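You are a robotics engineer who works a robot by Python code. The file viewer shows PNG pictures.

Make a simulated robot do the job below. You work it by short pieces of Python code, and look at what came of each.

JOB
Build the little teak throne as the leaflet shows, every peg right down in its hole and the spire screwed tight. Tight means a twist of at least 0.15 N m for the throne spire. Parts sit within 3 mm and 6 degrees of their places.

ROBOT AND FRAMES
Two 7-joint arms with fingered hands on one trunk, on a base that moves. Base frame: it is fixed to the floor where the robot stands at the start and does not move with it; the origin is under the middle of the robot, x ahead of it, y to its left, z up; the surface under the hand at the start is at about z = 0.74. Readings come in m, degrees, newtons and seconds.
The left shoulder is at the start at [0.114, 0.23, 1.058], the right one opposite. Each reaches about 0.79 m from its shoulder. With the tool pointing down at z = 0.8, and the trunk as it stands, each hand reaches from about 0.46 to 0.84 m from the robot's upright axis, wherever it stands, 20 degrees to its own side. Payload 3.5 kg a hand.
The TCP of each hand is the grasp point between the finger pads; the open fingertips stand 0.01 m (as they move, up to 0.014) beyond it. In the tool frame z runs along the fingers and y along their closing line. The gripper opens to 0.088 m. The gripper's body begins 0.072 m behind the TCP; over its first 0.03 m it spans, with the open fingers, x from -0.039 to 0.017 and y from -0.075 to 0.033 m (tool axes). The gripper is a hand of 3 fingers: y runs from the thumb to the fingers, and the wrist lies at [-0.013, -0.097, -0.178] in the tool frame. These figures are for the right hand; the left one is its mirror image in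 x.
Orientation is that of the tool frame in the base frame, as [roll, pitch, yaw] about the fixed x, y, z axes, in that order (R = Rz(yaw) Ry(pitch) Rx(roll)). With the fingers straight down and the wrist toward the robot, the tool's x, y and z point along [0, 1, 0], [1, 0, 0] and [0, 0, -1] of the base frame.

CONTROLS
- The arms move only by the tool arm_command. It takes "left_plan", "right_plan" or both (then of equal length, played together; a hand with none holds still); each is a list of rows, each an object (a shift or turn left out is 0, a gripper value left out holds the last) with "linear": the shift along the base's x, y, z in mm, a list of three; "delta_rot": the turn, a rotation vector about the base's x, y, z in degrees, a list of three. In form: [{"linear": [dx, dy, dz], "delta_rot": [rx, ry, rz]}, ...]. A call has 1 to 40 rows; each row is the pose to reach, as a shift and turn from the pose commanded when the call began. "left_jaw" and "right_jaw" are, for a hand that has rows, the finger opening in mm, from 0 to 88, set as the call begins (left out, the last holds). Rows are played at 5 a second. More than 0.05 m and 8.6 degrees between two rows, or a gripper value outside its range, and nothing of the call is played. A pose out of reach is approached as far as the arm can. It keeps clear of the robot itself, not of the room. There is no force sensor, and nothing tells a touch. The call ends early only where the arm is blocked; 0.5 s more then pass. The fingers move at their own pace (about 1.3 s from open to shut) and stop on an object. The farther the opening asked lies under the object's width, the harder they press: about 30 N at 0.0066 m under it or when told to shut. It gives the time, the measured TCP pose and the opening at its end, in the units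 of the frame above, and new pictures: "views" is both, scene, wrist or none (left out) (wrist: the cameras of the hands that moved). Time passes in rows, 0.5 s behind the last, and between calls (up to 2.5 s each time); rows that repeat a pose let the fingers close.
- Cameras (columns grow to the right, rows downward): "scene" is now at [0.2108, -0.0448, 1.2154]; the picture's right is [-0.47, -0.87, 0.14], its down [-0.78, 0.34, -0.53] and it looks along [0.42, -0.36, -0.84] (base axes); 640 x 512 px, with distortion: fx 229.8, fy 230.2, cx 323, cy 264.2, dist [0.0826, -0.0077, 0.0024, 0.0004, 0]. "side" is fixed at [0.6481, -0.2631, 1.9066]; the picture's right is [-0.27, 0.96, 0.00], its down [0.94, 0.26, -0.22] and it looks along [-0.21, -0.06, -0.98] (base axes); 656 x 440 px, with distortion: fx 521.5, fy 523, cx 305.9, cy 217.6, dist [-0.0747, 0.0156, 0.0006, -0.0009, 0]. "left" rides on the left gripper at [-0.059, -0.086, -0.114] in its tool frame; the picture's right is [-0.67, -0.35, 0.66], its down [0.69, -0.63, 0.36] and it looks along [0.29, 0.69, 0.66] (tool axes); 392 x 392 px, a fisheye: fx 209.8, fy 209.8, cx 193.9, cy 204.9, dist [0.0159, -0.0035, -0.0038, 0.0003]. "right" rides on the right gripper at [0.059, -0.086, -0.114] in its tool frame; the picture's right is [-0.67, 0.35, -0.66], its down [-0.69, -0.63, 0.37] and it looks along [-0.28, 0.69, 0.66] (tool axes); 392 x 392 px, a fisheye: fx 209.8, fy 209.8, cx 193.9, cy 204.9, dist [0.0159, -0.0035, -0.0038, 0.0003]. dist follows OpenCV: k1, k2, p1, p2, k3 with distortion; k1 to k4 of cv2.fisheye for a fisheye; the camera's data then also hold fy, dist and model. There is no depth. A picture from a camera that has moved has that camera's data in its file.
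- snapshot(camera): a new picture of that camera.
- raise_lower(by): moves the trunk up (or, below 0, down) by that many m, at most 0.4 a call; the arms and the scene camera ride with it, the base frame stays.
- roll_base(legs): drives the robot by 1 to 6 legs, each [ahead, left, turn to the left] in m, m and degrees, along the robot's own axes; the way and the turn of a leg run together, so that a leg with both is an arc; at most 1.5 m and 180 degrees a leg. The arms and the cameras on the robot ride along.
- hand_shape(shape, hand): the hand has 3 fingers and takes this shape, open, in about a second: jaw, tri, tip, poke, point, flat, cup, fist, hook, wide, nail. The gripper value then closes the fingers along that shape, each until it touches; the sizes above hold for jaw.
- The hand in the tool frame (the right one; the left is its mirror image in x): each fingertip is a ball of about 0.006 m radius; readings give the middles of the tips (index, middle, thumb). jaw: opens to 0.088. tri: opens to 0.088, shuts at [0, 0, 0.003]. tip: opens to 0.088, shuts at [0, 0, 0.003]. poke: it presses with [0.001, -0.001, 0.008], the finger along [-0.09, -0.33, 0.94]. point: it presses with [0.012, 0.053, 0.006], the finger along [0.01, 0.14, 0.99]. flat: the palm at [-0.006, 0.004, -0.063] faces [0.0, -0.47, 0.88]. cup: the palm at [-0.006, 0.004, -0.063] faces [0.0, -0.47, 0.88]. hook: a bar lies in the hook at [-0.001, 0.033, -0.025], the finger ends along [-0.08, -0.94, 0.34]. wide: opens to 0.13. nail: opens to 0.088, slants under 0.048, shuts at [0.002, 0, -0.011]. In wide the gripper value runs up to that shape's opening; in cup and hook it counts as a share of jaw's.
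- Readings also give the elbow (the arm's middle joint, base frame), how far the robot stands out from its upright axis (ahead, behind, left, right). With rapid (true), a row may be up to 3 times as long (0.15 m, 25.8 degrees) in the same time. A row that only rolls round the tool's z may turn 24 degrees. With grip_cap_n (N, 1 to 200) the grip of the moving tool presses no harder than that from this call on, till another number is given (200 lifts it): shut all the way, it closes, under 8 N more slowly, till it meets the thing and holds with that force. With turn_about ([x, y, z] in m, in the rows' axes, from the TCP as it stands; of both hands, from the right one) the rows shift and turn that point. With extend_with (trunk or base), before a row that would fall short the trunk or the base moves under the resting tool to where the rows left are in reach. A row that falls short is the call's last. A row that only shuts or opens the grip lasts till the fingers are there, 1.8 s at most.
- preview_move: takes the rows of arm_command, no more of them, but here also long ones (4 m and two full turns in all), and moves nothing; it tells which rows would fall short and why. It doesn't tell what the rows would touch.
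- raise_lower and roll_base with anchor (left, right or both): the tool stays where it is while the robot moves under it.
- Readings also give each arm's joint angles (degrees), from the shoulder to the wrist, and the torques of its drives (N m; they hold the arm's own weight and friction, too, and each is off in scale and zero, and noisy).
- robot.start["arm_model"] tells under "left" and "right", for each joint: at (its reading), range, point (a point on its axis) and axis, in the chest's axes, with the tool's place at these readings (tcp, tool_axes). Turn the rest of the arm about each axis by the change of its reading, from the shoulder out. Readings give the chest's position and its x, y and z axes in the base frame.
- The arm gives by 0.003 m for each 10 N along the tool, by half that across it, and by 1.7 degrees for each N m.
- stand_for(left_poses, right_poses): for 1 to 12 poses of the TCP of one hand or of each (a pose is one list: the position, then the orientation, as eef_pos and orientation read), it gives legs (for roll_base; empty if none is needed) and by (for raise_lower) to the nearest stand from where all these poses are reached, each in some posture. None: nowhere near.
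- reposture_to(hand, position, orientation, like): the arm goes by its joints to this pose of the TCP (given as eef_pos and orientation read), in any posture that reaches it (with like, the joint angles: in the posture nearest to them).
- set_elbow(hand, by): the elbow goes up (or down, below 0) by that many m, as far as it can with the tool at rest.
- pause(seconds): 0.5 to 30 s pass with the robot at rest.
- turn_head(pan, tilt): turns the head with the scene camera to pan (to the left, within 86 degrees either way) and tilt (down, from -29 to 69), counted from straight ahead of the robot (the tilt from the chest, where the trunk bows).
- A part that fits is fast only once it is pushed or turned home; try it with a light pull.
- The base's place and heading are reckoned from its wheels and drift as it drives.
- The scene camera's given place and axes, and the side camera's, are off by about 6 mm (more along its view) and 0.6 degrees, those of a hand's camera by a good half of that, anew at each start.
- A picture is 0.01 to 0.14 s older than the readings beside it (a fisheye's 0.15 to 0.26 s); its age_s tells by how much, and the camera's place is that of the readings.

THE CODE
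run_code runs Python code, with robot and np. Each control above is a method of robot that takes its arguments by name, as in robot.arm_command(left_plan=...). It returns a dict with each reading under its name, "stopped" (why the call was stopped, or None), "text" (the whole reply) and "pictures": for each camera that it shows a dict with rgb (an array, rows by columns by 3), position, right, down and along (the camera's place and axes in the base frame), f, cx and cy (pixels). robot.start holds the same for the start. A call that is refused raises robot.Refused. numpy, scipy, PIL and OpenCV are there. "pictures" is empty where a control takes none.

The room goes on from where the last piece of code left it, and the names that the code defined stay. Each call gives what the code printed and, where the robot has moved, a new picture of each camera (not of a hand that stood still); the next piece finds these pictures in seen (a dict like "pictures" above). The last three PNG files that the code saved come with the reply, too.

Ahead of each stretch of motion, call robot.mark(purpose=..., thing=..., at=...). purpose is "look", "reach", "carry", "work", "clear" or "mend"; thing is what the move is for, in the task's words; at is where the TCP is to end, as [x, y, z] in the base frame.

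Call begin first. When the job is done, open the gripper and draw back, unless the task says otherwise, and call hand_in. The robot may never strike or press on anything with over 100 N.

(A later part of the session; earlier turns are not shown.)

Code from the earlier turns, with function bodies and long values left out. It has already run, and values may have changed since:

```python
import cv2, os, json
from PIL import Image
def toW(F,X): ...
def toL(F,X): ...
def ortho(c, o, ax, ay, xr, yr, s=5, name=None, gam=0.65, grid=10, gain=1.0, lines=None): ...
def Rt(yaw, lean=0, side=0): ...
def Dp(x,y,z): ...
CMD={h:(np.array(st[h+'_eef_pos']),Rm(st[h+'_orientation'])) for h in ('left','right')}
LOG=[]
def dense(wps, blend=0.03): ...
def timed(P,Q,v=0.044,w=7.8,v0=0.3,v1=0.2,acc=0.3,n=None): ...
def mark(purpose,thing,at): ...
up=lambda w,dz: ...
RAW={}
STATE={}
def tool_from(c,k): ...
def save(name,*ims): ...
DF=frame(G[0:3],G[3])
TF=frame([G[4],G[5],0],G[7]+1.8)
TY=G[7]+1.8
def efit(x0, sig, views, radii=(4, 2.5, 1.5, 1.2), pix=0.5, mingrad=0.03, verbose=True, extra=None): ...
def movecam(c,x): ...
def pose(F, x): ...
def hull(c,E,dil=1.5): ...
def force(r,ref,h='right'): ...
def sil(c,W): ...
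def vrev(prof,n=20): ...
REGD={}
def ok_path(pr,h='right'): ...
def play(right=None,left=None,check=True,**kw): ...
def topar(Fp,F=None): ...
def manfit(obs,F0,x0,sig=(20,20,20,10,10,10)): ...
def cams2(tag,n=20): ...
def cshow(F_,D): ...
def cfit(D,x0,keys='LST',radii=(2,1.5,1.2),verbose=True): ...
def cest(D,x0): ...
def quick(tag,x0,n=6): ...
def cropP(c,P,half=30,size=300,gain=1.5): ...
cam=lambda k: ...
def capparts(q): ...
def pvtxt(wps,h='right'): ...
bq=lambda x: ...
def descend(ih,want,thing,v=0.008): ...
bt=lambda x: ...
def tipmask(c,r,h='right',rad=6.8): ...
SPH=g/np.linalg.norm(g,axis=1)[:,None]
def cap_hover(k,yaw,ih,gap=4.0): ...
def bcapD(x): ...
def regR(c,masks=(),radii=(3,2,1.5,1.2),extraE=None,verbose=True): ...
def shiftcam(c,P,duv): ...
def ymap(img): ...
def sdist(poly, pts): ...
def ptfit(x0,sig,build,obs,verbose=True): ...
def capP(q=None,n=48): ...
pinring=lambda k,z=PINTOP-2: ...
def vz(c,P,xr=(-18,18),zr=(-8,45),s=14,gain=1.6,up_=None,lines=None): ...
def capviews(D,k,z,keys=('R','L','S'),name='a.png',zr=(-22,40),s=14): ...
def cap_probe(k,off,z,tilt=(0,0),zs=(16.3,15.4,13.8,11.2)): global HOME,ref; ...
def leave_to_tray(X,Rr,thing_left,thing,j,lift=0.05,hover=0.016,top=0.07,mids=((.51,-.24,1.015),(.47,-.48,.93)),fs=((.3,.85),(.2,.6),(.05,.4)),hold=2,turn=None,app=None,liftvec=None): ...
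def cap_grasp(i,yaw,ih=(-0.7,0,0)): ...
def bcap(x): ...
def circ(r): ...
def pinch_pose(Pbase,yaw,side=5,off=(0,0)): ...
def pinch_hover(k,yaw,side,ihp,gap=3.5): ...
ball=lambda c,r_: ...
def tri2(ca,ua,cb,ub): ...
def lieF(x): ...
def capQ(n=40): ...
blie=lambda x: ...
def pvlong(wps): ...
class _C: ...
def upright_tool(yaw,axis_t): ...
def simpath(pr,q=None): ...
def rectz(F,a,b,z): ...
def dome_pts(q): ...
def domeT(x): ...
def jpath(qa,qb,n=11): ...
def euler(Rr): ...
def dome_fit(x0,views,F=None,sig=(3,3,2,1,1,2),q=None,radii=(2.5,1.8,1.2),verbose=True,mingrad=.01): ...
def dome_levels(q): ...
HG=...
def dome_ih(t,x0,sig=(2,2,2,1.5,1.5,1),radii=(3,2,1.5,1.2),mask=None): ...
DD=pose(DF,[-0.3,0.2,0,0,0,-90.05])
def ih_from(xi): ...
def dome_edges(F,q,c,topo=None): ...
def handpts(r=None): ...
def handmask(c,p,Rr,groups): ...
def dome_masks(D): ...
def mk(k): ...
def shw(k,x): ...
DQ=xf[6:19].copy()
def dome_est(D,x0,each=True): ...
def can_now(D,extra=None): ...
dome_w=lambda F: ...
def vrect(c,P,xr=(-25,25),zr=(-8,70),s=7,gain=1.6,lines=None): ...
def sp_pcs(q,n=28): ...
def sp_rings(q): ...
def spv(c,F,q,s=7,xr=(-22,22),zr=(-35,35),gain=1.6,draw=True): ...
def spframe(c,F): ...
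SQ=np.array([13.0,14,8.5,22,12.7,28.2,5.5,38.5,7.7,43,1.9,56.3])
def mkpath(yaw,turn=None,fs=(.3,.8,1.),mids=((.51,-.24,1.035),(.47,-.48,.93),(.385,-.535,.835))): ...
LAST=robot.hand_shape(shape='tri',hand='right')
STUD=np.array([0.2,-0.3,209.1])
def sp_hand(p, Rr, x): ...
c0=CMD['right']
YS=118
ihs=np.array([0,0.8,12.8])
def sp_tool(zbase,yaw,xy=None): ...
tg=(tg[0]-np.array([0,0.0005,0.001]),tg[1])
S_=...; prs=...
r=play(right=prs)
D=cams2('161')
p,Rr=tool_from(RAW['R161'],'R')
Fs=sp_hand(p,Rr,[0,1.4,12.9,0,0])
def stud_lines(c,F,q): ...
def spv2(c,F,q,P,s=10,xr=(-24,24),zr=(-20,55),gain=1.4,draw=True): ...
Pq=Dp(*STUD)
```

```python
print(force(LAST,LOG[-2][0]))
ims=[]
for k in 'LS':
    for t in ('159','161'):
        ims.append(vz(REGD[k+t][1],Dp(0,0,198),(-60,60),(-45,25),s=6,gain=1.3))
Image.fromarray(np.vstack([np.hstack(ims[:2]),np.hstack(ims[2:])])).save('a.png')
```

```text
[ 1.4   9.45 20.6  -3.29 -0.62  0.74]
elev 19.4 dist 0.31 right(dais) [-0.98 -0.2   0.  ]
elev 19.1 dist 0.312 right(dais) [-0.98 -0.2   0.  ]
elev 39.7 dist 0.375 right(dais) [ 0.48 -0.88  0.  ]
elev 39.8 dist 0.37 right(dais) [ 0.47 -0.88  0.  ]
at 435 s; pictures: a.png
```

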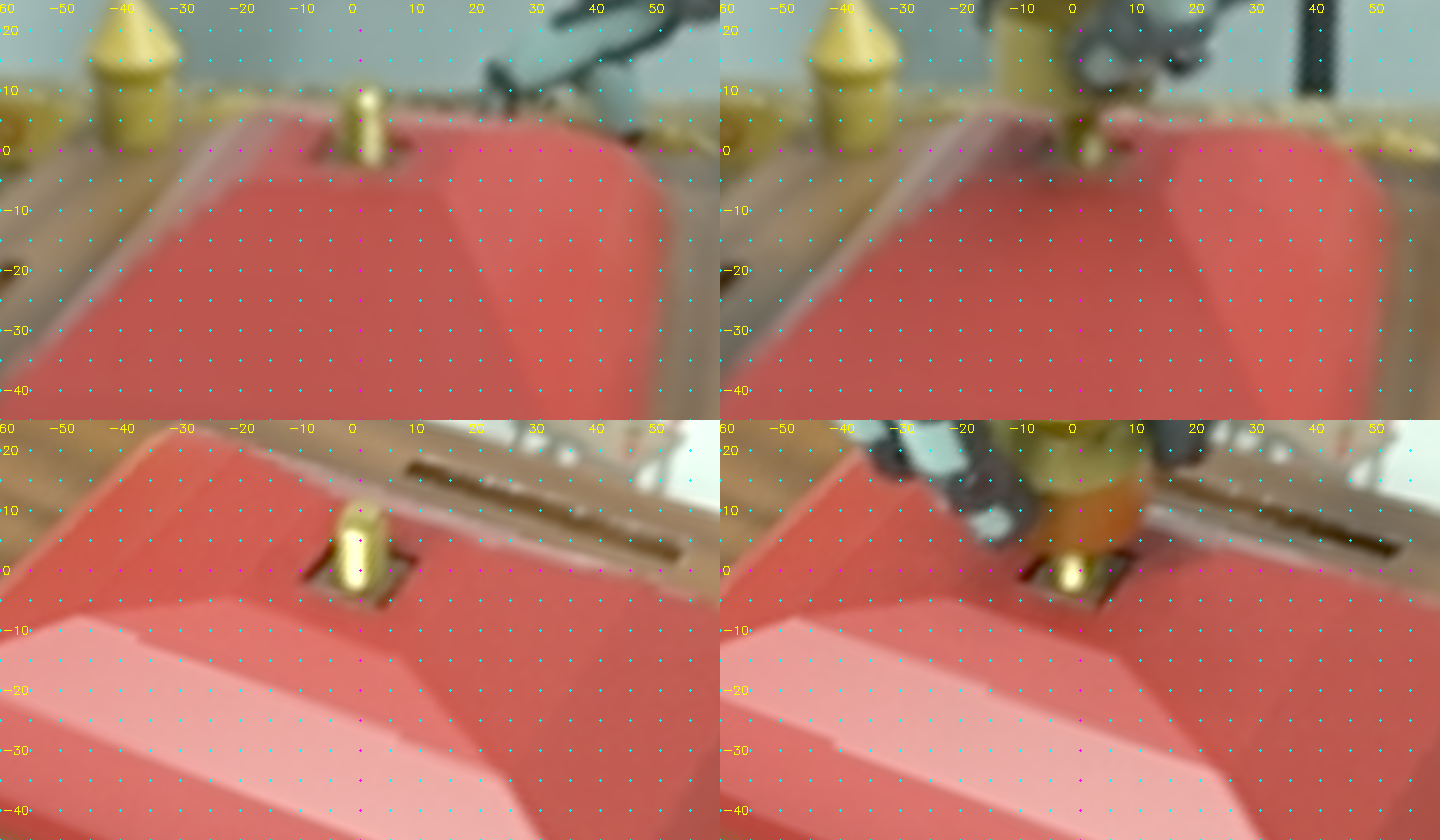

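```python
XD0=np.array([0.6,0.1,158.0,0,0,-0.1]); FD0=pose(DD,XD0)
def handmasks(D,keys='LSR',extra=()):
    p,Rr=tool_from(D['R'].nom,'R'); T_=np.array(LAST['right_fingertips'])*1000
    cap_=lambda pts:np.vstack([np.array(q[:3])+q[3]*SPH for q in pts])
    g=[cap_([(*T_[2],8.5),(0,T_[2][1]-5,-16,11.5)]),cap_([(0,T_[2][1]-5,-16,11.5),(0,-30,-42,13)]),cap_([(0,-30,-42,13),(0,-26,-60,19),(0,-22,-78,16)])]
    g+=[cap_([(*T_[i],7.5),(T_[i][0]*1.2,T_[i][1]+7,-16,9.5),(T_[i][0]*1.4,T_[i][1]+14,-36,11)]) for i in (0,1)]+[cap_([(x,T_[0][1]+14,-36,11),(x,27,-64,12)]) for x in (8,-12)]
    g+=[cap_([(8,25,-66,14),(-14,25,-66,14),(5,-35,-100,22),(-25,-35,-100,22)]),cap_([(-12,-52,-112,42),(-13,-97,-178,50)])]
    out={}
    for k in keys:
        out[k]=([HG]+handmask(D[k],p,Rr,g[:2]+g[3:5]) if k=='R' else handmask(D[k],p,Rr,g))+[hull(D[k],sil(D[k],[w_]),2) for w_ in extra]
    return out,(p,Rr,g)
def regdome(c,M,rot=.25,tr=1.2,radii=(2.5,1.5,1.1),F=None):
    F=F or FD0; E=dome_edges(F,DQ,c)[0]
    x=efit(np.zeros(6),[tr]*3+[rot]*3,[((lambda x:(movecam(c,x),E)),M)],radii=radii,mingrad=.006,verbose=False); return movecam(c,x),x
sph=[toW(Fs,np.vstack(sp_pcs(SQ))*[1.1,1.1,1]/1000-[0,0,.002])]
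M,_=handmasks(D,extra=sph); G={}
for k in 'LSR':
    G[k],x=regdome(D[k],M[k],tr=2.5 if k=='R' else 1.,rot=.5 if k=='R' else .15); P_=Dp(0,0,205); print(k,x.round(2),'px shift at stud',(G[k].proj(P_)-D[k].proj(P_)).round(2))
G0={}
for k in 'LS':
    G0[k],x=regdome(REGD[k+'159'][1],[],tr=1.,rot=.15); print(k,x.round(2))
def spv3(c,F,P,s=16,xr=(-18,18),zr=(-18,32),gain=1.5,draw=True):
    d=P-c.p; d/=np.linalg.norm(d); u_=np.array([0,0,1.]); rt_=np.cross(d,u_); rt_/=np.linalg.norm(rt_); uu=np.cross(rt_,d)
    def pl(W):
        v=W-c.p; t=((P-c.p)@d)/(v@d); X=c.p+v*t[:,None]-P; return np.c_[X@rt_,X@uu]*1000
    W=([toW(F,p/1000) for p in sp_pcs(SQ)] if F is not None else [])+[toW((Dp(STUD[0],STUD[1],0),DF[1]),vrev([(4,197.5),(4,STUD[2])])/1000)]
    return ortho(c,P,rt_,uu,xr,zr,s=s,gain=gain,grid=5,lines=[pl(e) for e in sil(c,W)+[rectz(FD0,7.3,7.3,39.8)]] if draw else None)
save('a.png',*[spv3(G0[k],None,Pq,zr=(-18,8)) for k in 'LS'])
F1=pose(DF,[1.0,1.5,210,0,0,0])
save('b.png',*[spv3(G[k],F1,Pq,s=14,zr=(-18,52)) for k in 'LSR'])
```

```text
L [ 0.38  0.11 -0.03 -0.06  0.04  0.01] px shift at stud [[ 0.33 -0.01]]
S [-0.27 -0.33 -0.14 -0.01 -0.02  0.06] px shift at stud [[-0.14 -0.12]]
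R [-0.27  1.82 -0.96 -0.2  -0.03 -0.08] px shift at stud [[-0.22  0.49]]
L [ 0.49  0.44 -0.04 -0.05  0.02 -0.04]
S [ 0.48  0.14 -0.01 -0.07  0.06  0.11]
at 435 s; pictures: a.png, b.png
```

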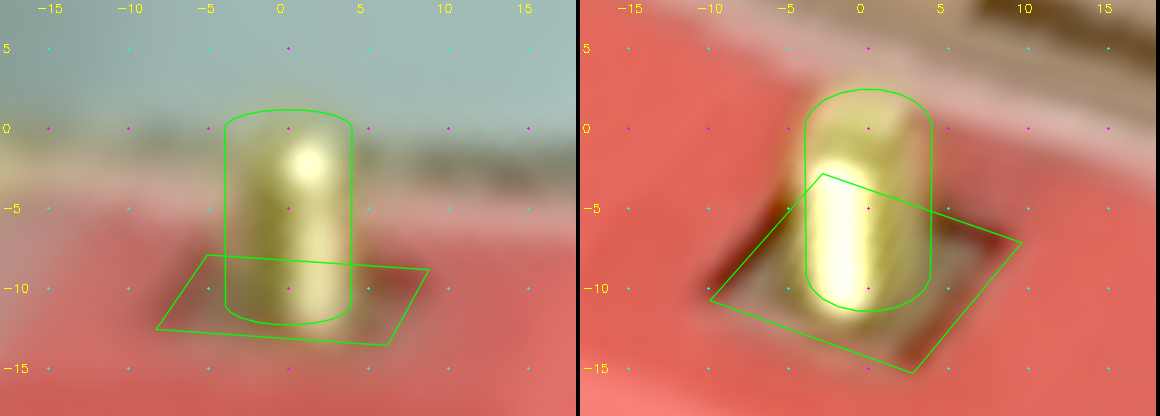

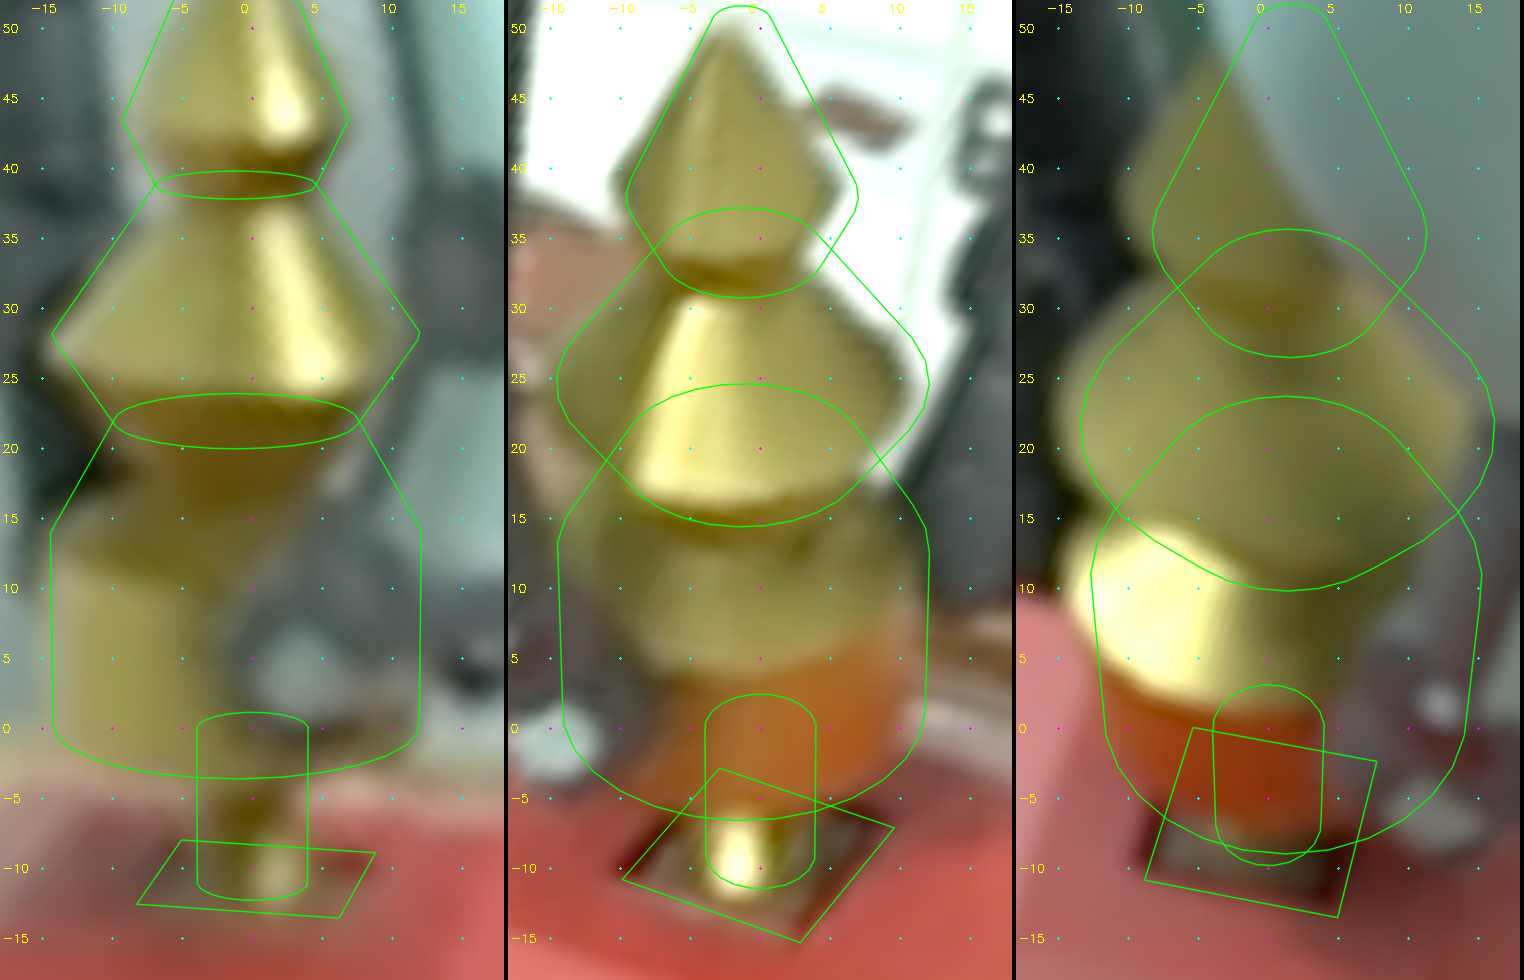

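```python
def spshot(tag,F,zr=(-18,52),s=14,reg=True):
    global D,G,M
    D=cams2(tag); sph=[toW(F,np.vstack(sp_pcs(SQ))*[1.1,1.1,1]/1000-[0,0,.002])]
    M,_=handmasks(D,extra=sph); G={}
    for k in 'LSR':
        G[k],x=regdome(D[k],M[k],tr=2.5 if k=='R' else 1.,rot=.5 if k=='R' else .15); print(k,x.round(2))
        GREG[k+tag]=G[k]
    save('b.png',*[spv3(G[k],F,Pq,s=s,zr=zr) for k in 'LSR'])
GREG={k+'161':G[k] for k in G}
SQ=np.array([13.1,13.6,7.0,19.5,12.9,28.0,4.6,38.5,7.7,43.3,1.6,56.3])
w=(CMD['right'][0]+DF[1]@np.array([-.5,-2.0,.4])/1000,CMD['right'][1])
r=play(right=[w,w]); print(force(r,LOG[-2][0]))
spshot('162',pose(DF,[STUD[0],STUD[1],210,0,0,0]))
```

```text
t=435.0 right pos [ 0.4985 -0.0143  1.0054] err [ 0.9 -0.5 -0.8] rot [ 0.27  0.14 -0.1 ] w 19.9 tq [14.95, 4.35, 6.08, -0.24, 0.33, 0.43, 0.01] stop None
[ 1.57  0.66  0.81 -0.32  0.29  0.25]
L 12 [ 0.12 -0.02  0.25 -0.32 -0.15 -0.07] 0.06
S 9 [-0.59  1.54  0.15 -0.11 -0.04  0.  ] 0.05
L [ 0.37  0.21  0.01 -0.06  0.04  0.01]
S [-0.41 -0.43  0.09  0.   -0.01  0.05]
R [-1.1   1.15  0.23 -0.22 -0.25 -0.21]
at 435 s; pictures: scene, side, b.png
```

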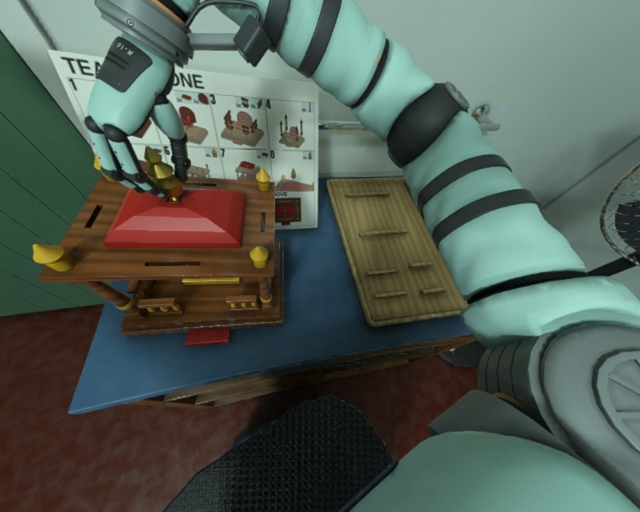

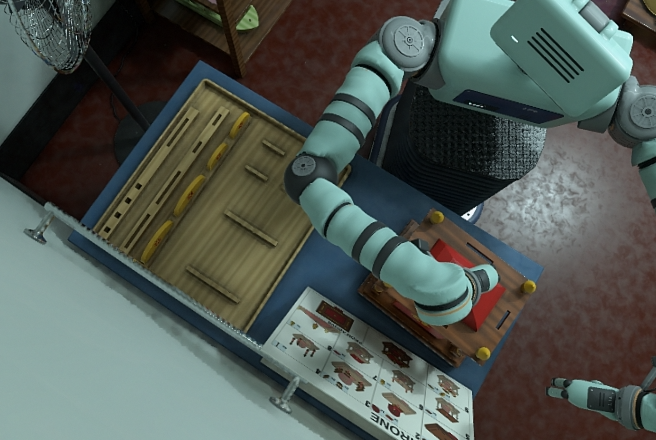

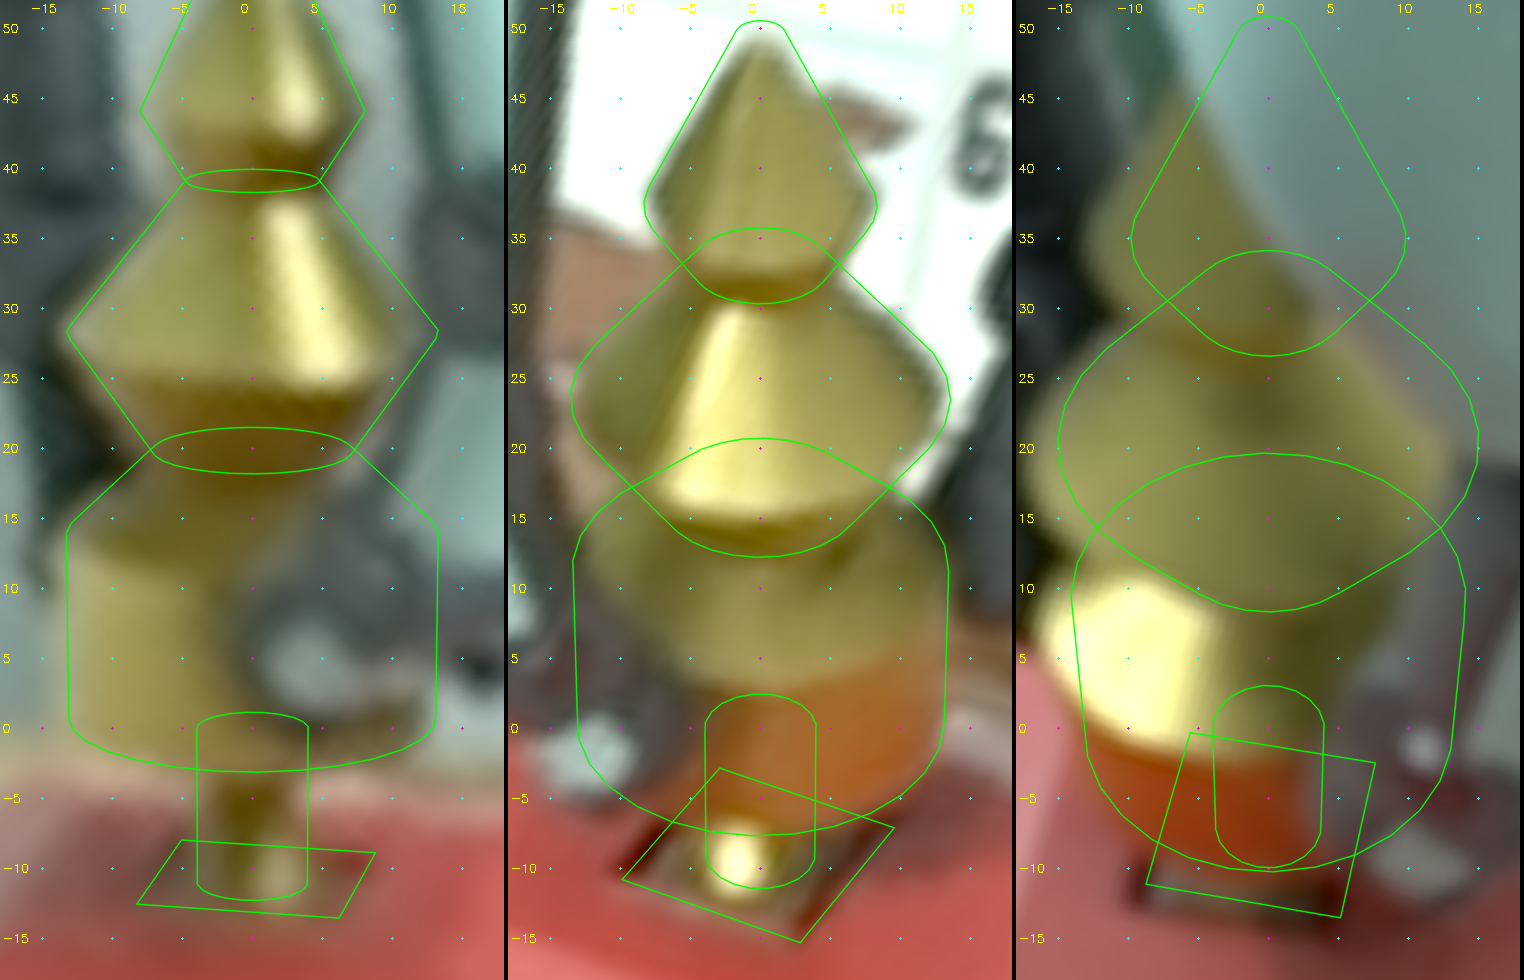

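```python
ref=LAST; H0=(CMD['right'][0]+DF[1]@np.array([0,.3,0])/1000,CMD['right'][1]); mark('carry','spire',up(H0,-.005)[0])
r=play(right=[up(H0,z) for z in (-.001,-.0025,-.004,-.005)]); print(force(r,ref),r['right_fingertips'])
spshot('163',pose(DF,[STUD[0],STUD[1],206,0,0,0]))
```

```text
t=436.1 right pos [ 0.4971 -0.0131  1.001 ] err [-0.6  0.5 -0.2] rot [ 0.18  0.09 -0.1 ] w 19.9 tq [14.74, 3.94, 6.14, -0.03, 0.25, 0.5, 0.0] stop None
[-0.44  0.8  -0.55  0.02 -0.14 -0.08] [[0.0072, 0.0158, 0.004], [-0.0083, 0.0159, 0.0031], [0.0009, -0.0164, 0.0026]]
L 12 [ 0.13 -0.23  0.55 -0.28 -0.15 -0.07] 0.06
S 9 [-0.69  1.26  0.13 -0.1  -0.06  0.01] 0.07
L [ 0.41  0.16  0.03 -0.04  0.03  0.02]
S [-0.3  -0.42 -0.07 -0.   -0.02  0.05]
R [-0.86  2.31  0.41 -0.3  -0.15  0.06]
at 436 s; pictures: scene, right, side, b.png
```

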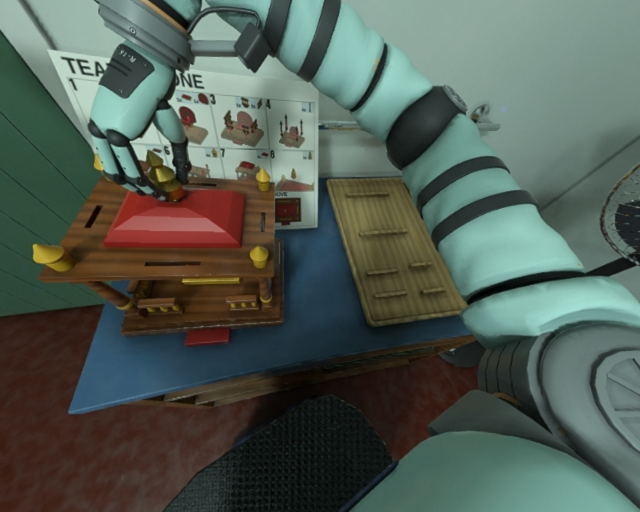

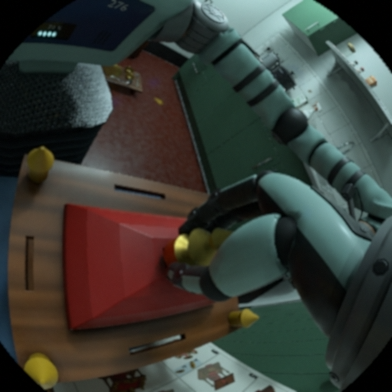

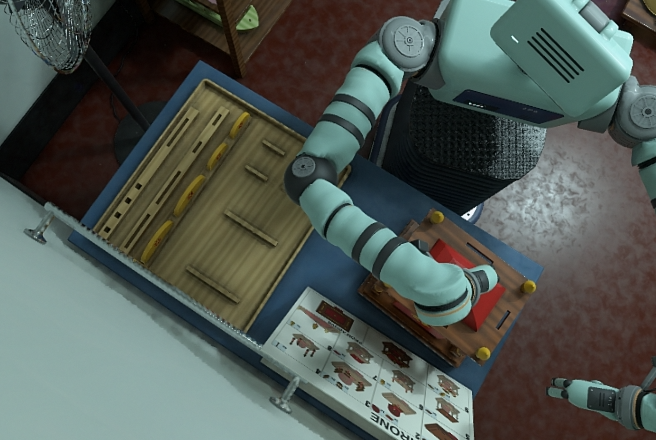

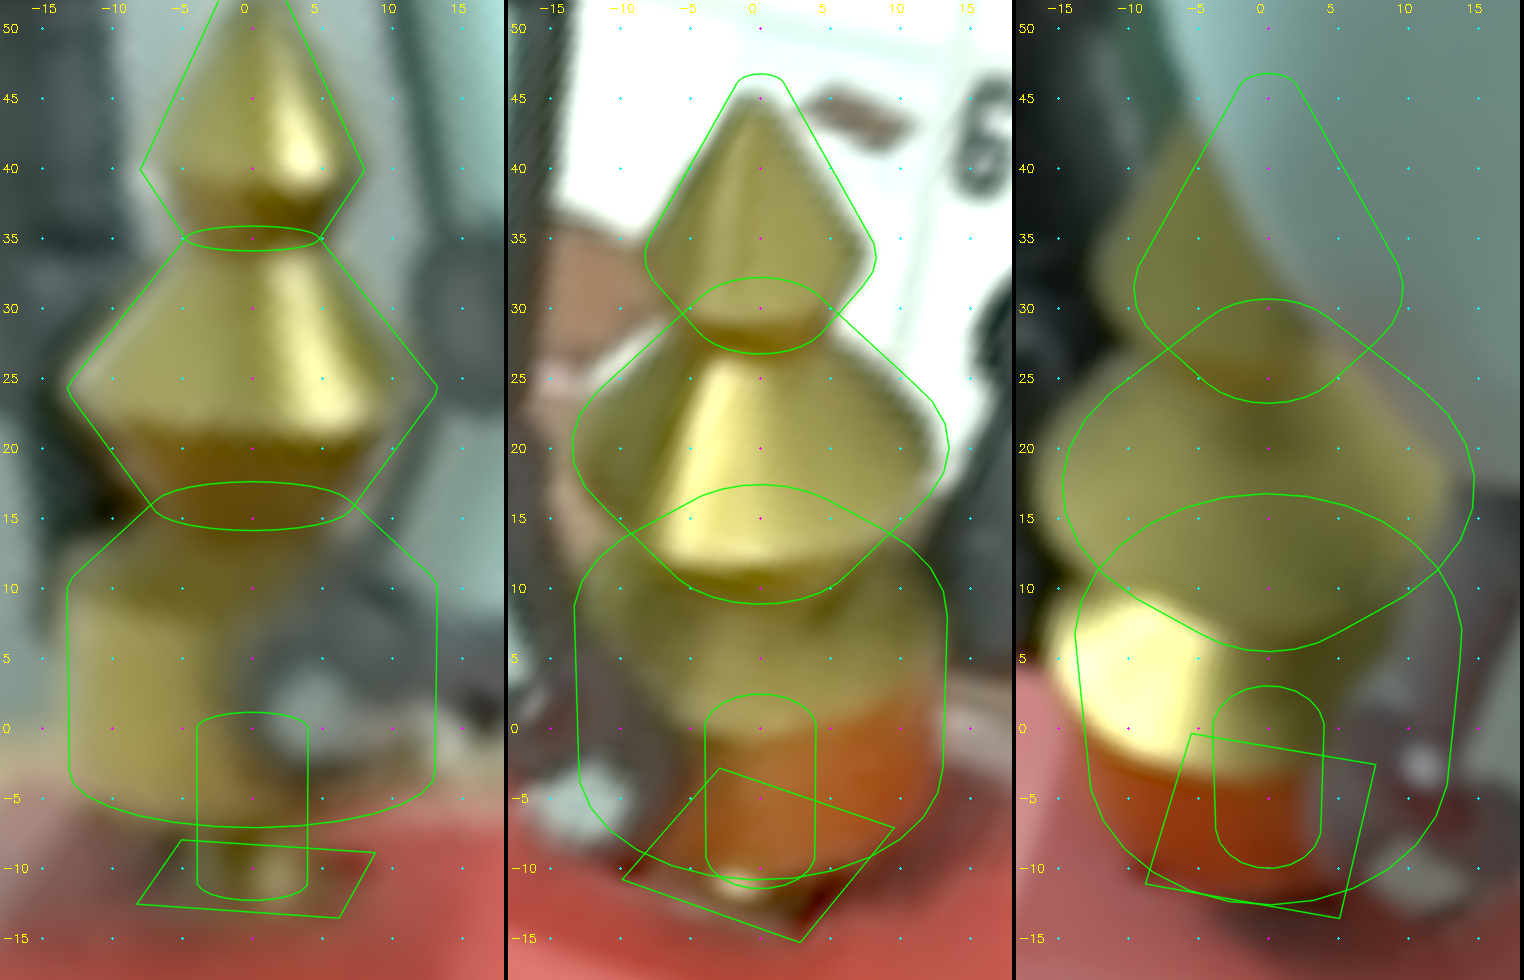

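```python
r=play(right=[up(H0,z) for z in (-.0065,-.008,-.009)]); print(force(r,ref),r['right_fingertips'])
spshot('164',pose(DF,[STUD[0],STUD[1],202.5,0,0,0]))
```

```text
t=437.0 right pos [ 0.496  -0.0133  0.9974] err [-1.7  0.3  0.2] rot [ 0.27  0.14 -0.1 ] w 20.7 tq [14.52, 3.98, 5.33, 0.13, 0.28, 0.28, 0.03] stop None
[-1.02  0.27 -1.77 -0.11 -0.07 -0.02] [[0.0072, 0.0158, 0.004], [-0.0069, 0.0155, 0.0036], [0.0, -0.0165, 0.002]]
L 12 [ 0.12 -0.24  0.36 -0.34 -0.17 -0.07] 0.07
S 10 [-0.56  0.08  0.1   0.02 -0.06  0.04] 0.1
L [ 0.47  0.34  0.18 -0.06  0.03  0.01]
S [ 0.36  0.29 -0.18  0.05 -0.04 -0.04]
R [-0.63  0.98  0.91 -0.32 -0.32 -0.18]
at 437 s; pictures: scene, right, side, b.png
```

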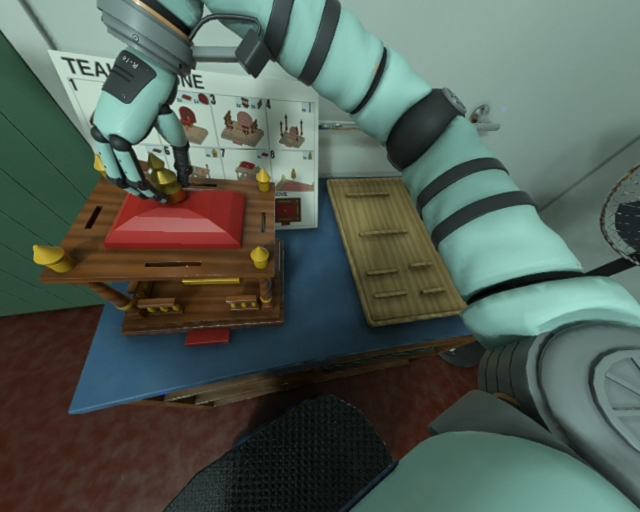

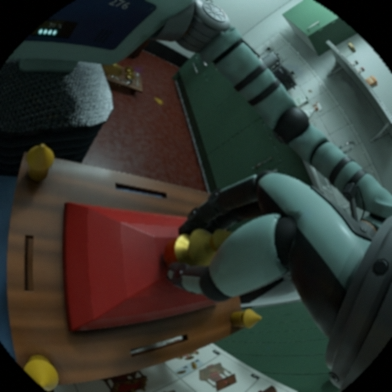

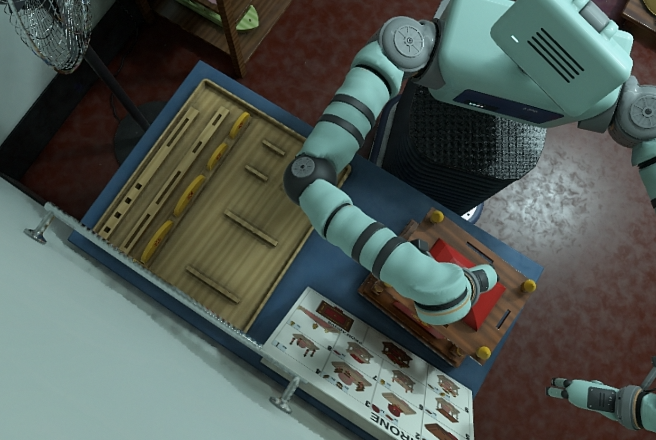

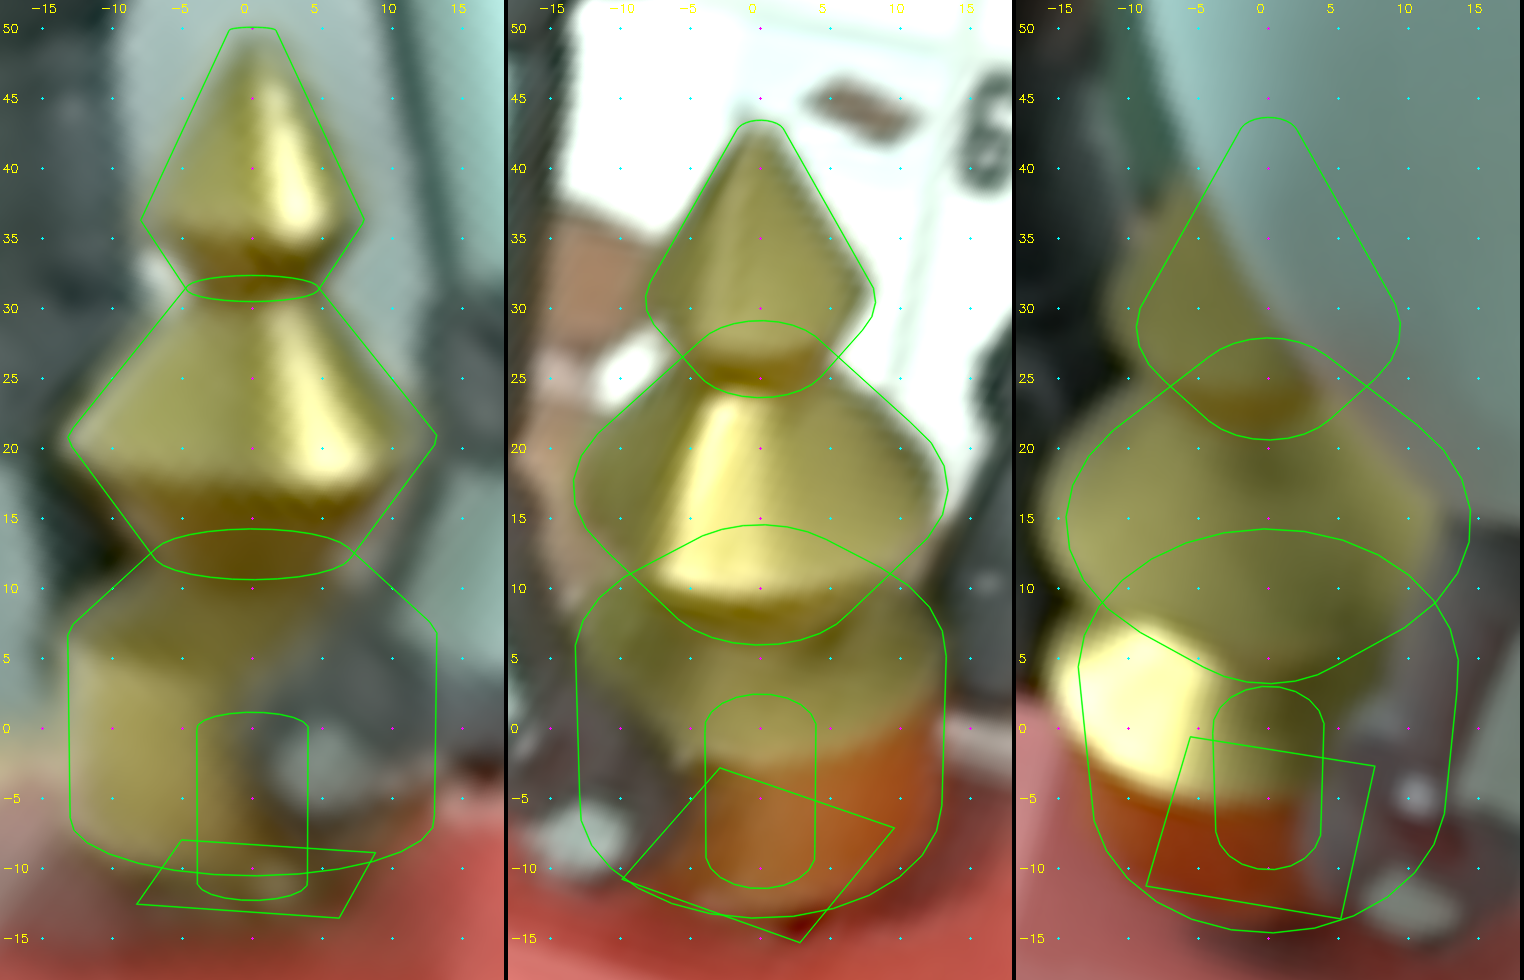

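```python
H0=(H0[0]+[.0012,0,0],H0[1])
r=play(right=[up(H0,z) for z in (-.0102,-.0115)]); print(force(r,ref),r['right_fingertips'])
spshot('165',pose(DF,[STUD[0],STUD[1],201,0,0,0]))
```

```text
t=437.6 right pos [ 0.4983 -0.0137  0.9974] err [-0.6 -0.1  2.7] rot [ 0.35  0.19 -0.2 ] w 20.8 tq [13.17, 3.47, 4.46, -0.12, 0.0, 0.01, -0.04] stop None
[ 0.3   0.7  -4.56 -0.13  0.07  0.1 ] [[0.0072, 0.0158, 0.004], [-0.0069, 0.0155, 0.0036], [0.0, -0.0165, 0.002]]
L 11 [ 0.37 -0.38  0.3  -0.3  -0.16 -0.07] 0.06
S 9 [-1.28  0.28 -0.15  0.01 -0.13  0.04] 0.12
L [ 0.55  0.36  0.12 -0.05  0.02  0.01]
S [-0.24 -0.07 -0.13  0.03 -0.05  0.02]
R [-1.1   2.87  0.34 -0.27 -0.2  -0.16]
at 438 s; pictures: scene, side, b.png
```

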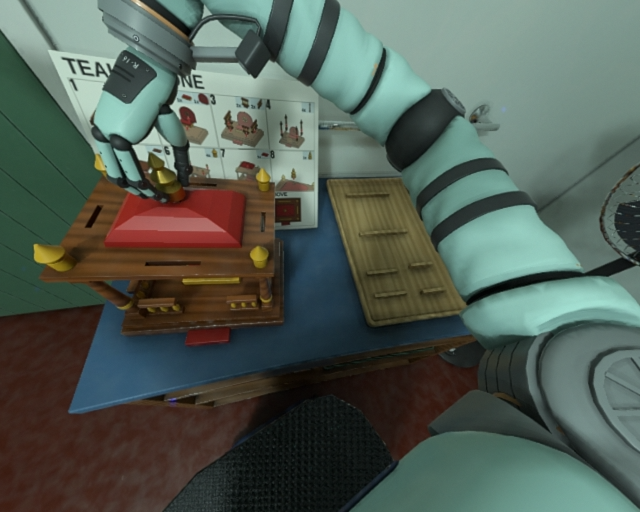

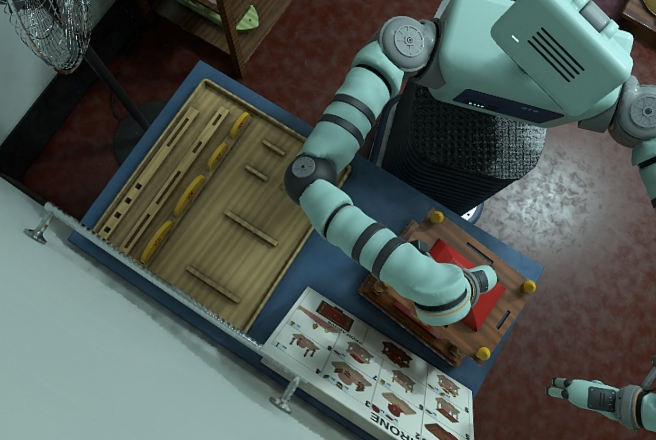

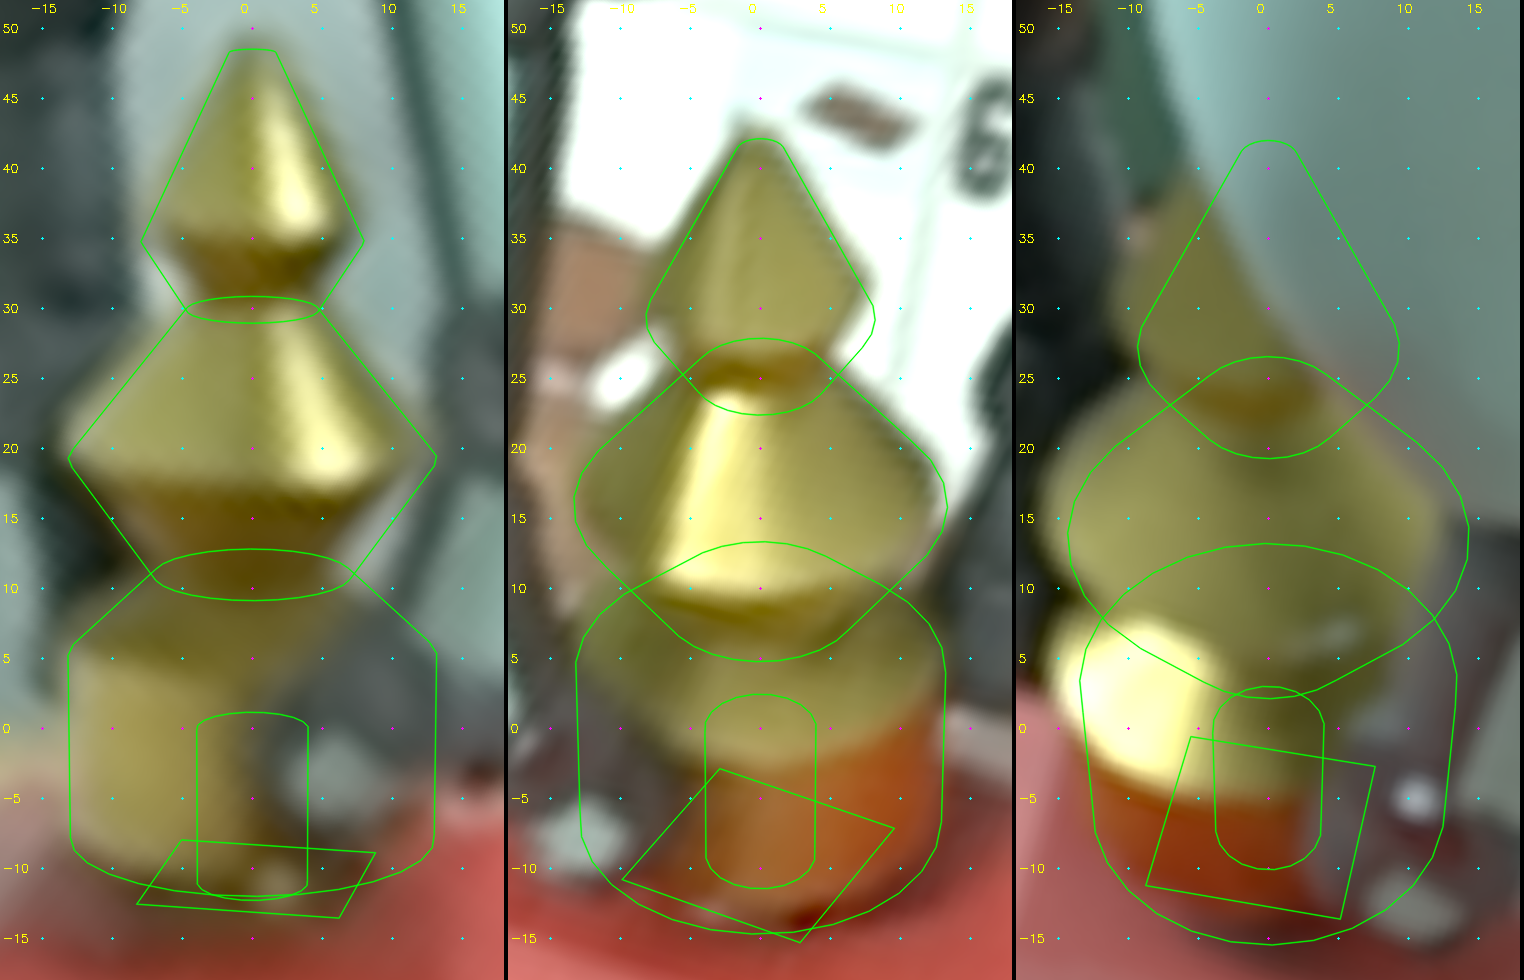

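```python
ref_free=ref
C_AX=CMD['right'][0]+CMD['right'][1]@np.array([0,0.0004,0]); print(C_AX)
def scorr(y):  # learnt offset of the command with yaw
    return np.array([np.interp(y,[-45,40,118],COR[:,i]) for i in range(3)])/1000
COR=np.array([[0,1.3,0],[0,.8,0],[0,0,0.]])
def spose(y,dz=0):
    Rr=Rt(y); return (C_AX+scorr(y)+[0,0,dz/1000]-Rr@np.array([0,0.0004,0]),Rr)
def ramp(y0,y1,w=8.0,a0=.35,a1=.25):
    P=np.zeros((401,3)); L=abs(y1-y0)/w; g=np.linspace(0,L,400); sp=np.minimum(1,np.minimum(np.sqrt((a0/2)**2+.7*g),np.sqrt((a1/2)**2+.6*(L-g))))
    tt=np.r_[0,np.cumsum(np.diff(g)/(.5*(sp[1:]+sp[:-1])))]; N=int(np.ceil(tt[-1])); return np.interp(np.linspace(0,tt[-1],N+1)[1:],tt,g)/L
def stroke(y0,y1,z0,z1,**kw): return [spose(y0+(y1-y0)*f,z0+(z1-z0)*f) for f in ramp(y0,y1,**kw)]
def sp_z(tag,reft='165'):
    out=[]
    for k,bx in (('L',((-12,12),(16,52))),('S',((-9,9),(8,44)))):
        A,B=[cv2.GaussianBlur(spv3(GREG[k+t],None,Pq,s=5,xr=(-20,20),zr=(0,60),draw=False).astype(np.float32),(0,0),1.5) for t in (reft,tag)]
        f=lambda im:(im[...,1]-im[...,2])+.3*im.mean(2)
        x0,x1=[int((v+20)*5) for v in bx[0]]; y0,y1=[int((60-v)*5) for v in bx[1][::-1]]
        res=cv2.matchTemplate(f(B),f(A)[y0:y1,x0:x1],cv2.TM_CCOEFF_NORMED); _,m,_,loc=cv2.minMaxLoc(res)
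        out.append((k,round((loc[0]-x0)/5,1),round(-(loc[1]-y0)/5,1),round(m,2)))
    print(out); return out
pr=stroke(118,40,0,-.4); print(len(pr),ok_path(pr))
mark('work','spire',pr[-1][0]); r=play(right=pr); print(r['right_fingertips'],r['right_joint angles'])
spshot('166',pose(DF,[STUD[0],STUD[1],202,0,0,0])); sp_z('166')
```

```text
[ 0.4987 -0.0132  0.9947]
12 (True, 'every row is in reach')
t=440.4 right pos [ 0.498  -0.0118  0.9963] err [-0.4  0.9  2. ] rot [-0.08 -0.06 -0.4 ] w 20.2 tq [10.95, 3.12, 4.02, -1.46, -0.31, -0.32, -0.03] stop None
[[0.0072, 0.0158, 0.004], [-0.0069, 0.0155, 0.0036], [0.0014, -0.0164, 0.0022]] [114.4, 57.4, -66.6, 114.9, 107.6, -83.8, 72.8]
L 14 [ 0.17 -0.23  0.41 -0.3  -0.15 -0.07] 0.08
S 10 [-0.43  0.81 -0.01 -0.04 -0.05  0.05] 0.16
L [-1.31  1.24 -0.51  0.11  0.1   0.01]
S [-1.31  0.36  0.04 -0.06  0.02  0.4 ]
R [-3.34  0.94  0.13  0.07 -0.5   0.28]
[('L', 3.2, -2.0, 0.62), ('S', -1.2, 13.2, 0.7)]
at 440 s; pictures: scene, right, side, b.png
```

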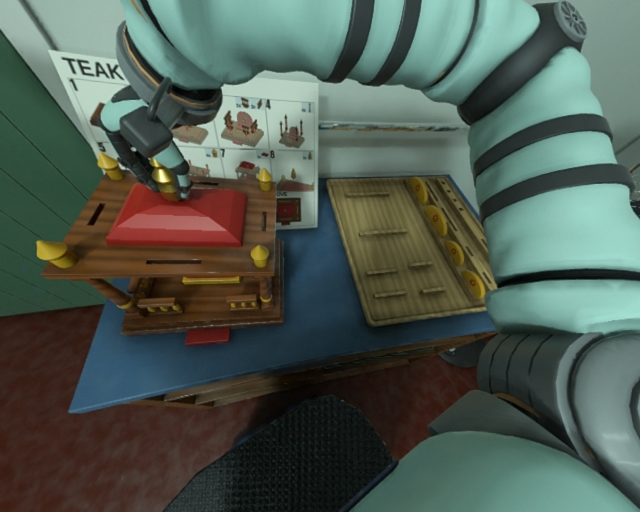

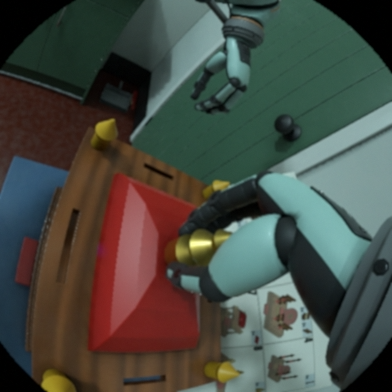

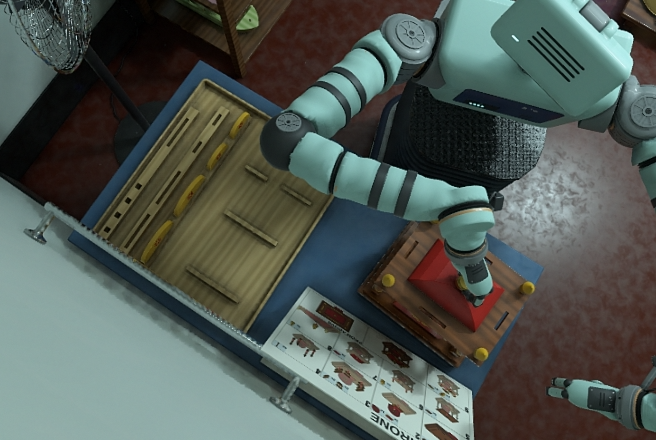

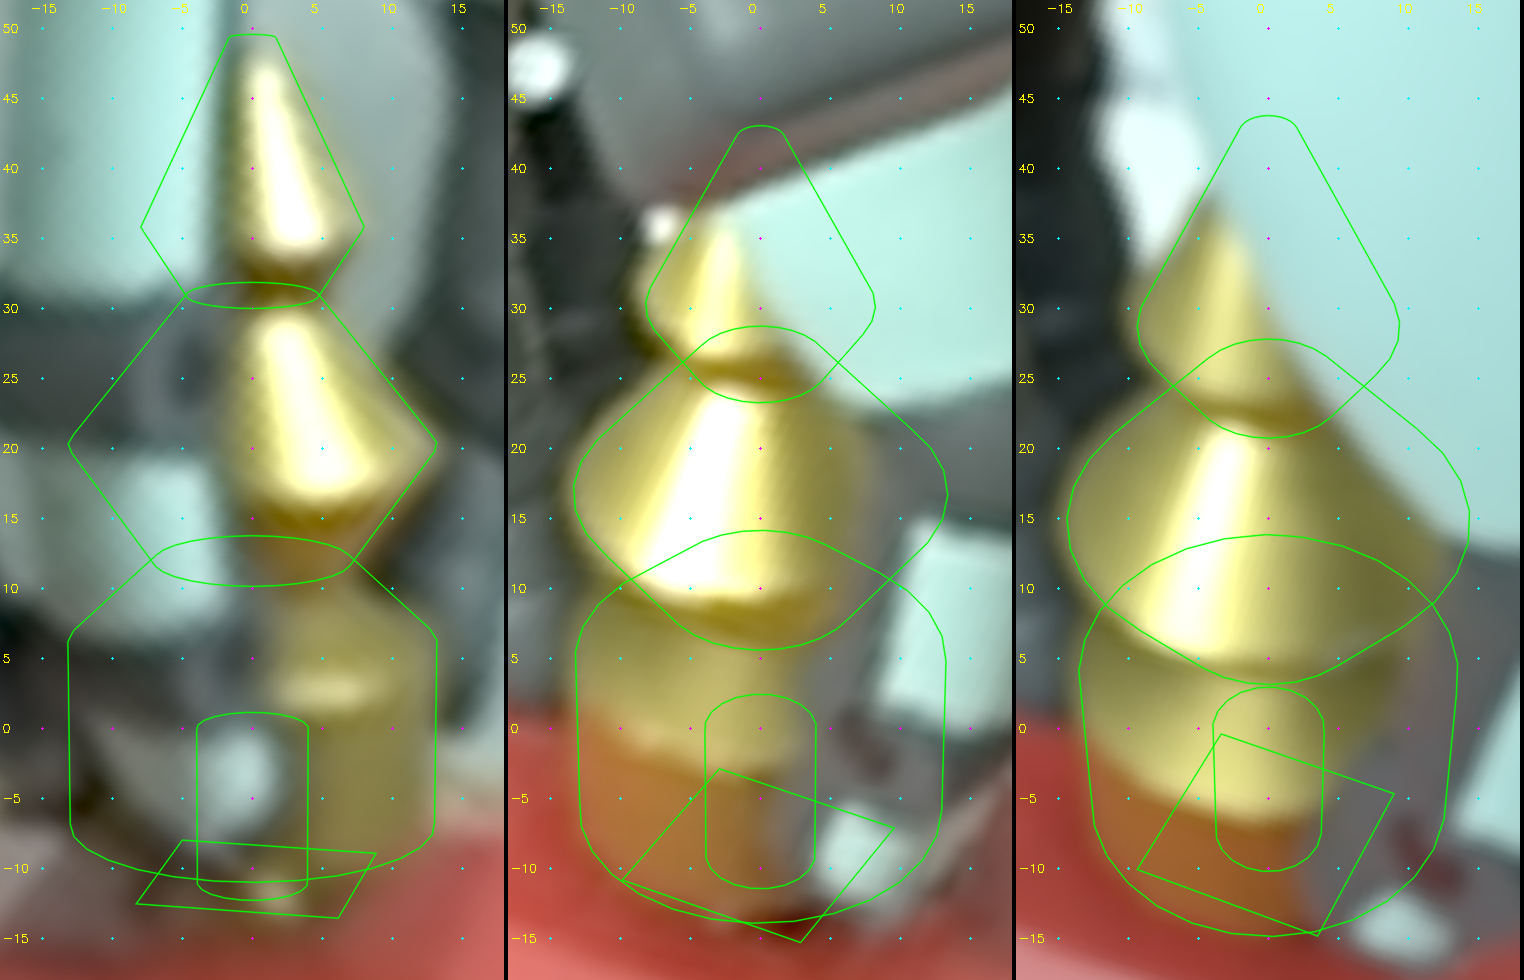

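```python
def dome_shift(D,M,x0=None):
    x=dome_fit(XD0 if x0 is None else x0,[(D[k],M[k]) for k in 'LS'],F=DD,sig=(3,3,.5,.7,.7,2),radii=(3,2,1.3,1.1),mingrad=.006,verbose=False)
    top=toW(pose(DD,x),np.array([[0,0,.045]]))[0]-toW(FD0,np.array([[0,0,.045]]))[0]
    print('dome',x.round(2),'top shift base',(top*1000).round(2)); return top*1000,x
dome_shift(D,M)
for t in ('161','162','163','164','165','166'):
    p,Rr=tool_from(RAW['R'+t],'R'); cm=STATE[t][1]['right']; print(t,((p-cm[0])*1000).round(1),((np.array(STATE[t][0]['right_eef_pos'])-cm[0])*1000).round(1),((p-Dp(*STUD))*1000).round(1))
print(can_now(D))
```

```text
dome [  2.21   2.05 158.36  -0.18   0.15  -0.85] top shift base [ 1.25 -2.4   0.35]
161 [ 0.3  1.3 -0.5] [ 0.2 -0.6 -1.4] [ 0.7  0.1 15.7]
162 [-0.5 -0.1 -2.2] [ 0.9 -0.5 -0.8] [-1.3 -3.  14.4]
163 [ 0.2 -0.4 -0.6] [-0.6  0.5 -0.2] [-0.5 -3.  11. ]
164 [-1.   1.4 -0.9] [-1.7  0.3  0.2] [-1.8 -1.2  6.7]
165 [-1.3 -0.4  1.9] [-0.6 -0.1  2.7] [-0.9 -3.   7. ]
166 [0.2 0.8 0.4] [-0.4  0.9  2. ] [ 0.2 -0.9  5.1]
canopy [ -1.5   -2.09 159.17  -0.14   0.03  -0.79] -> DD [  1.7    2.39 159.17]
[ -1.5     -2.0915 159.166   -0.1403   0.0262  -0.7945]
at 440 s; pictures: none, as the robot has not moved
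```

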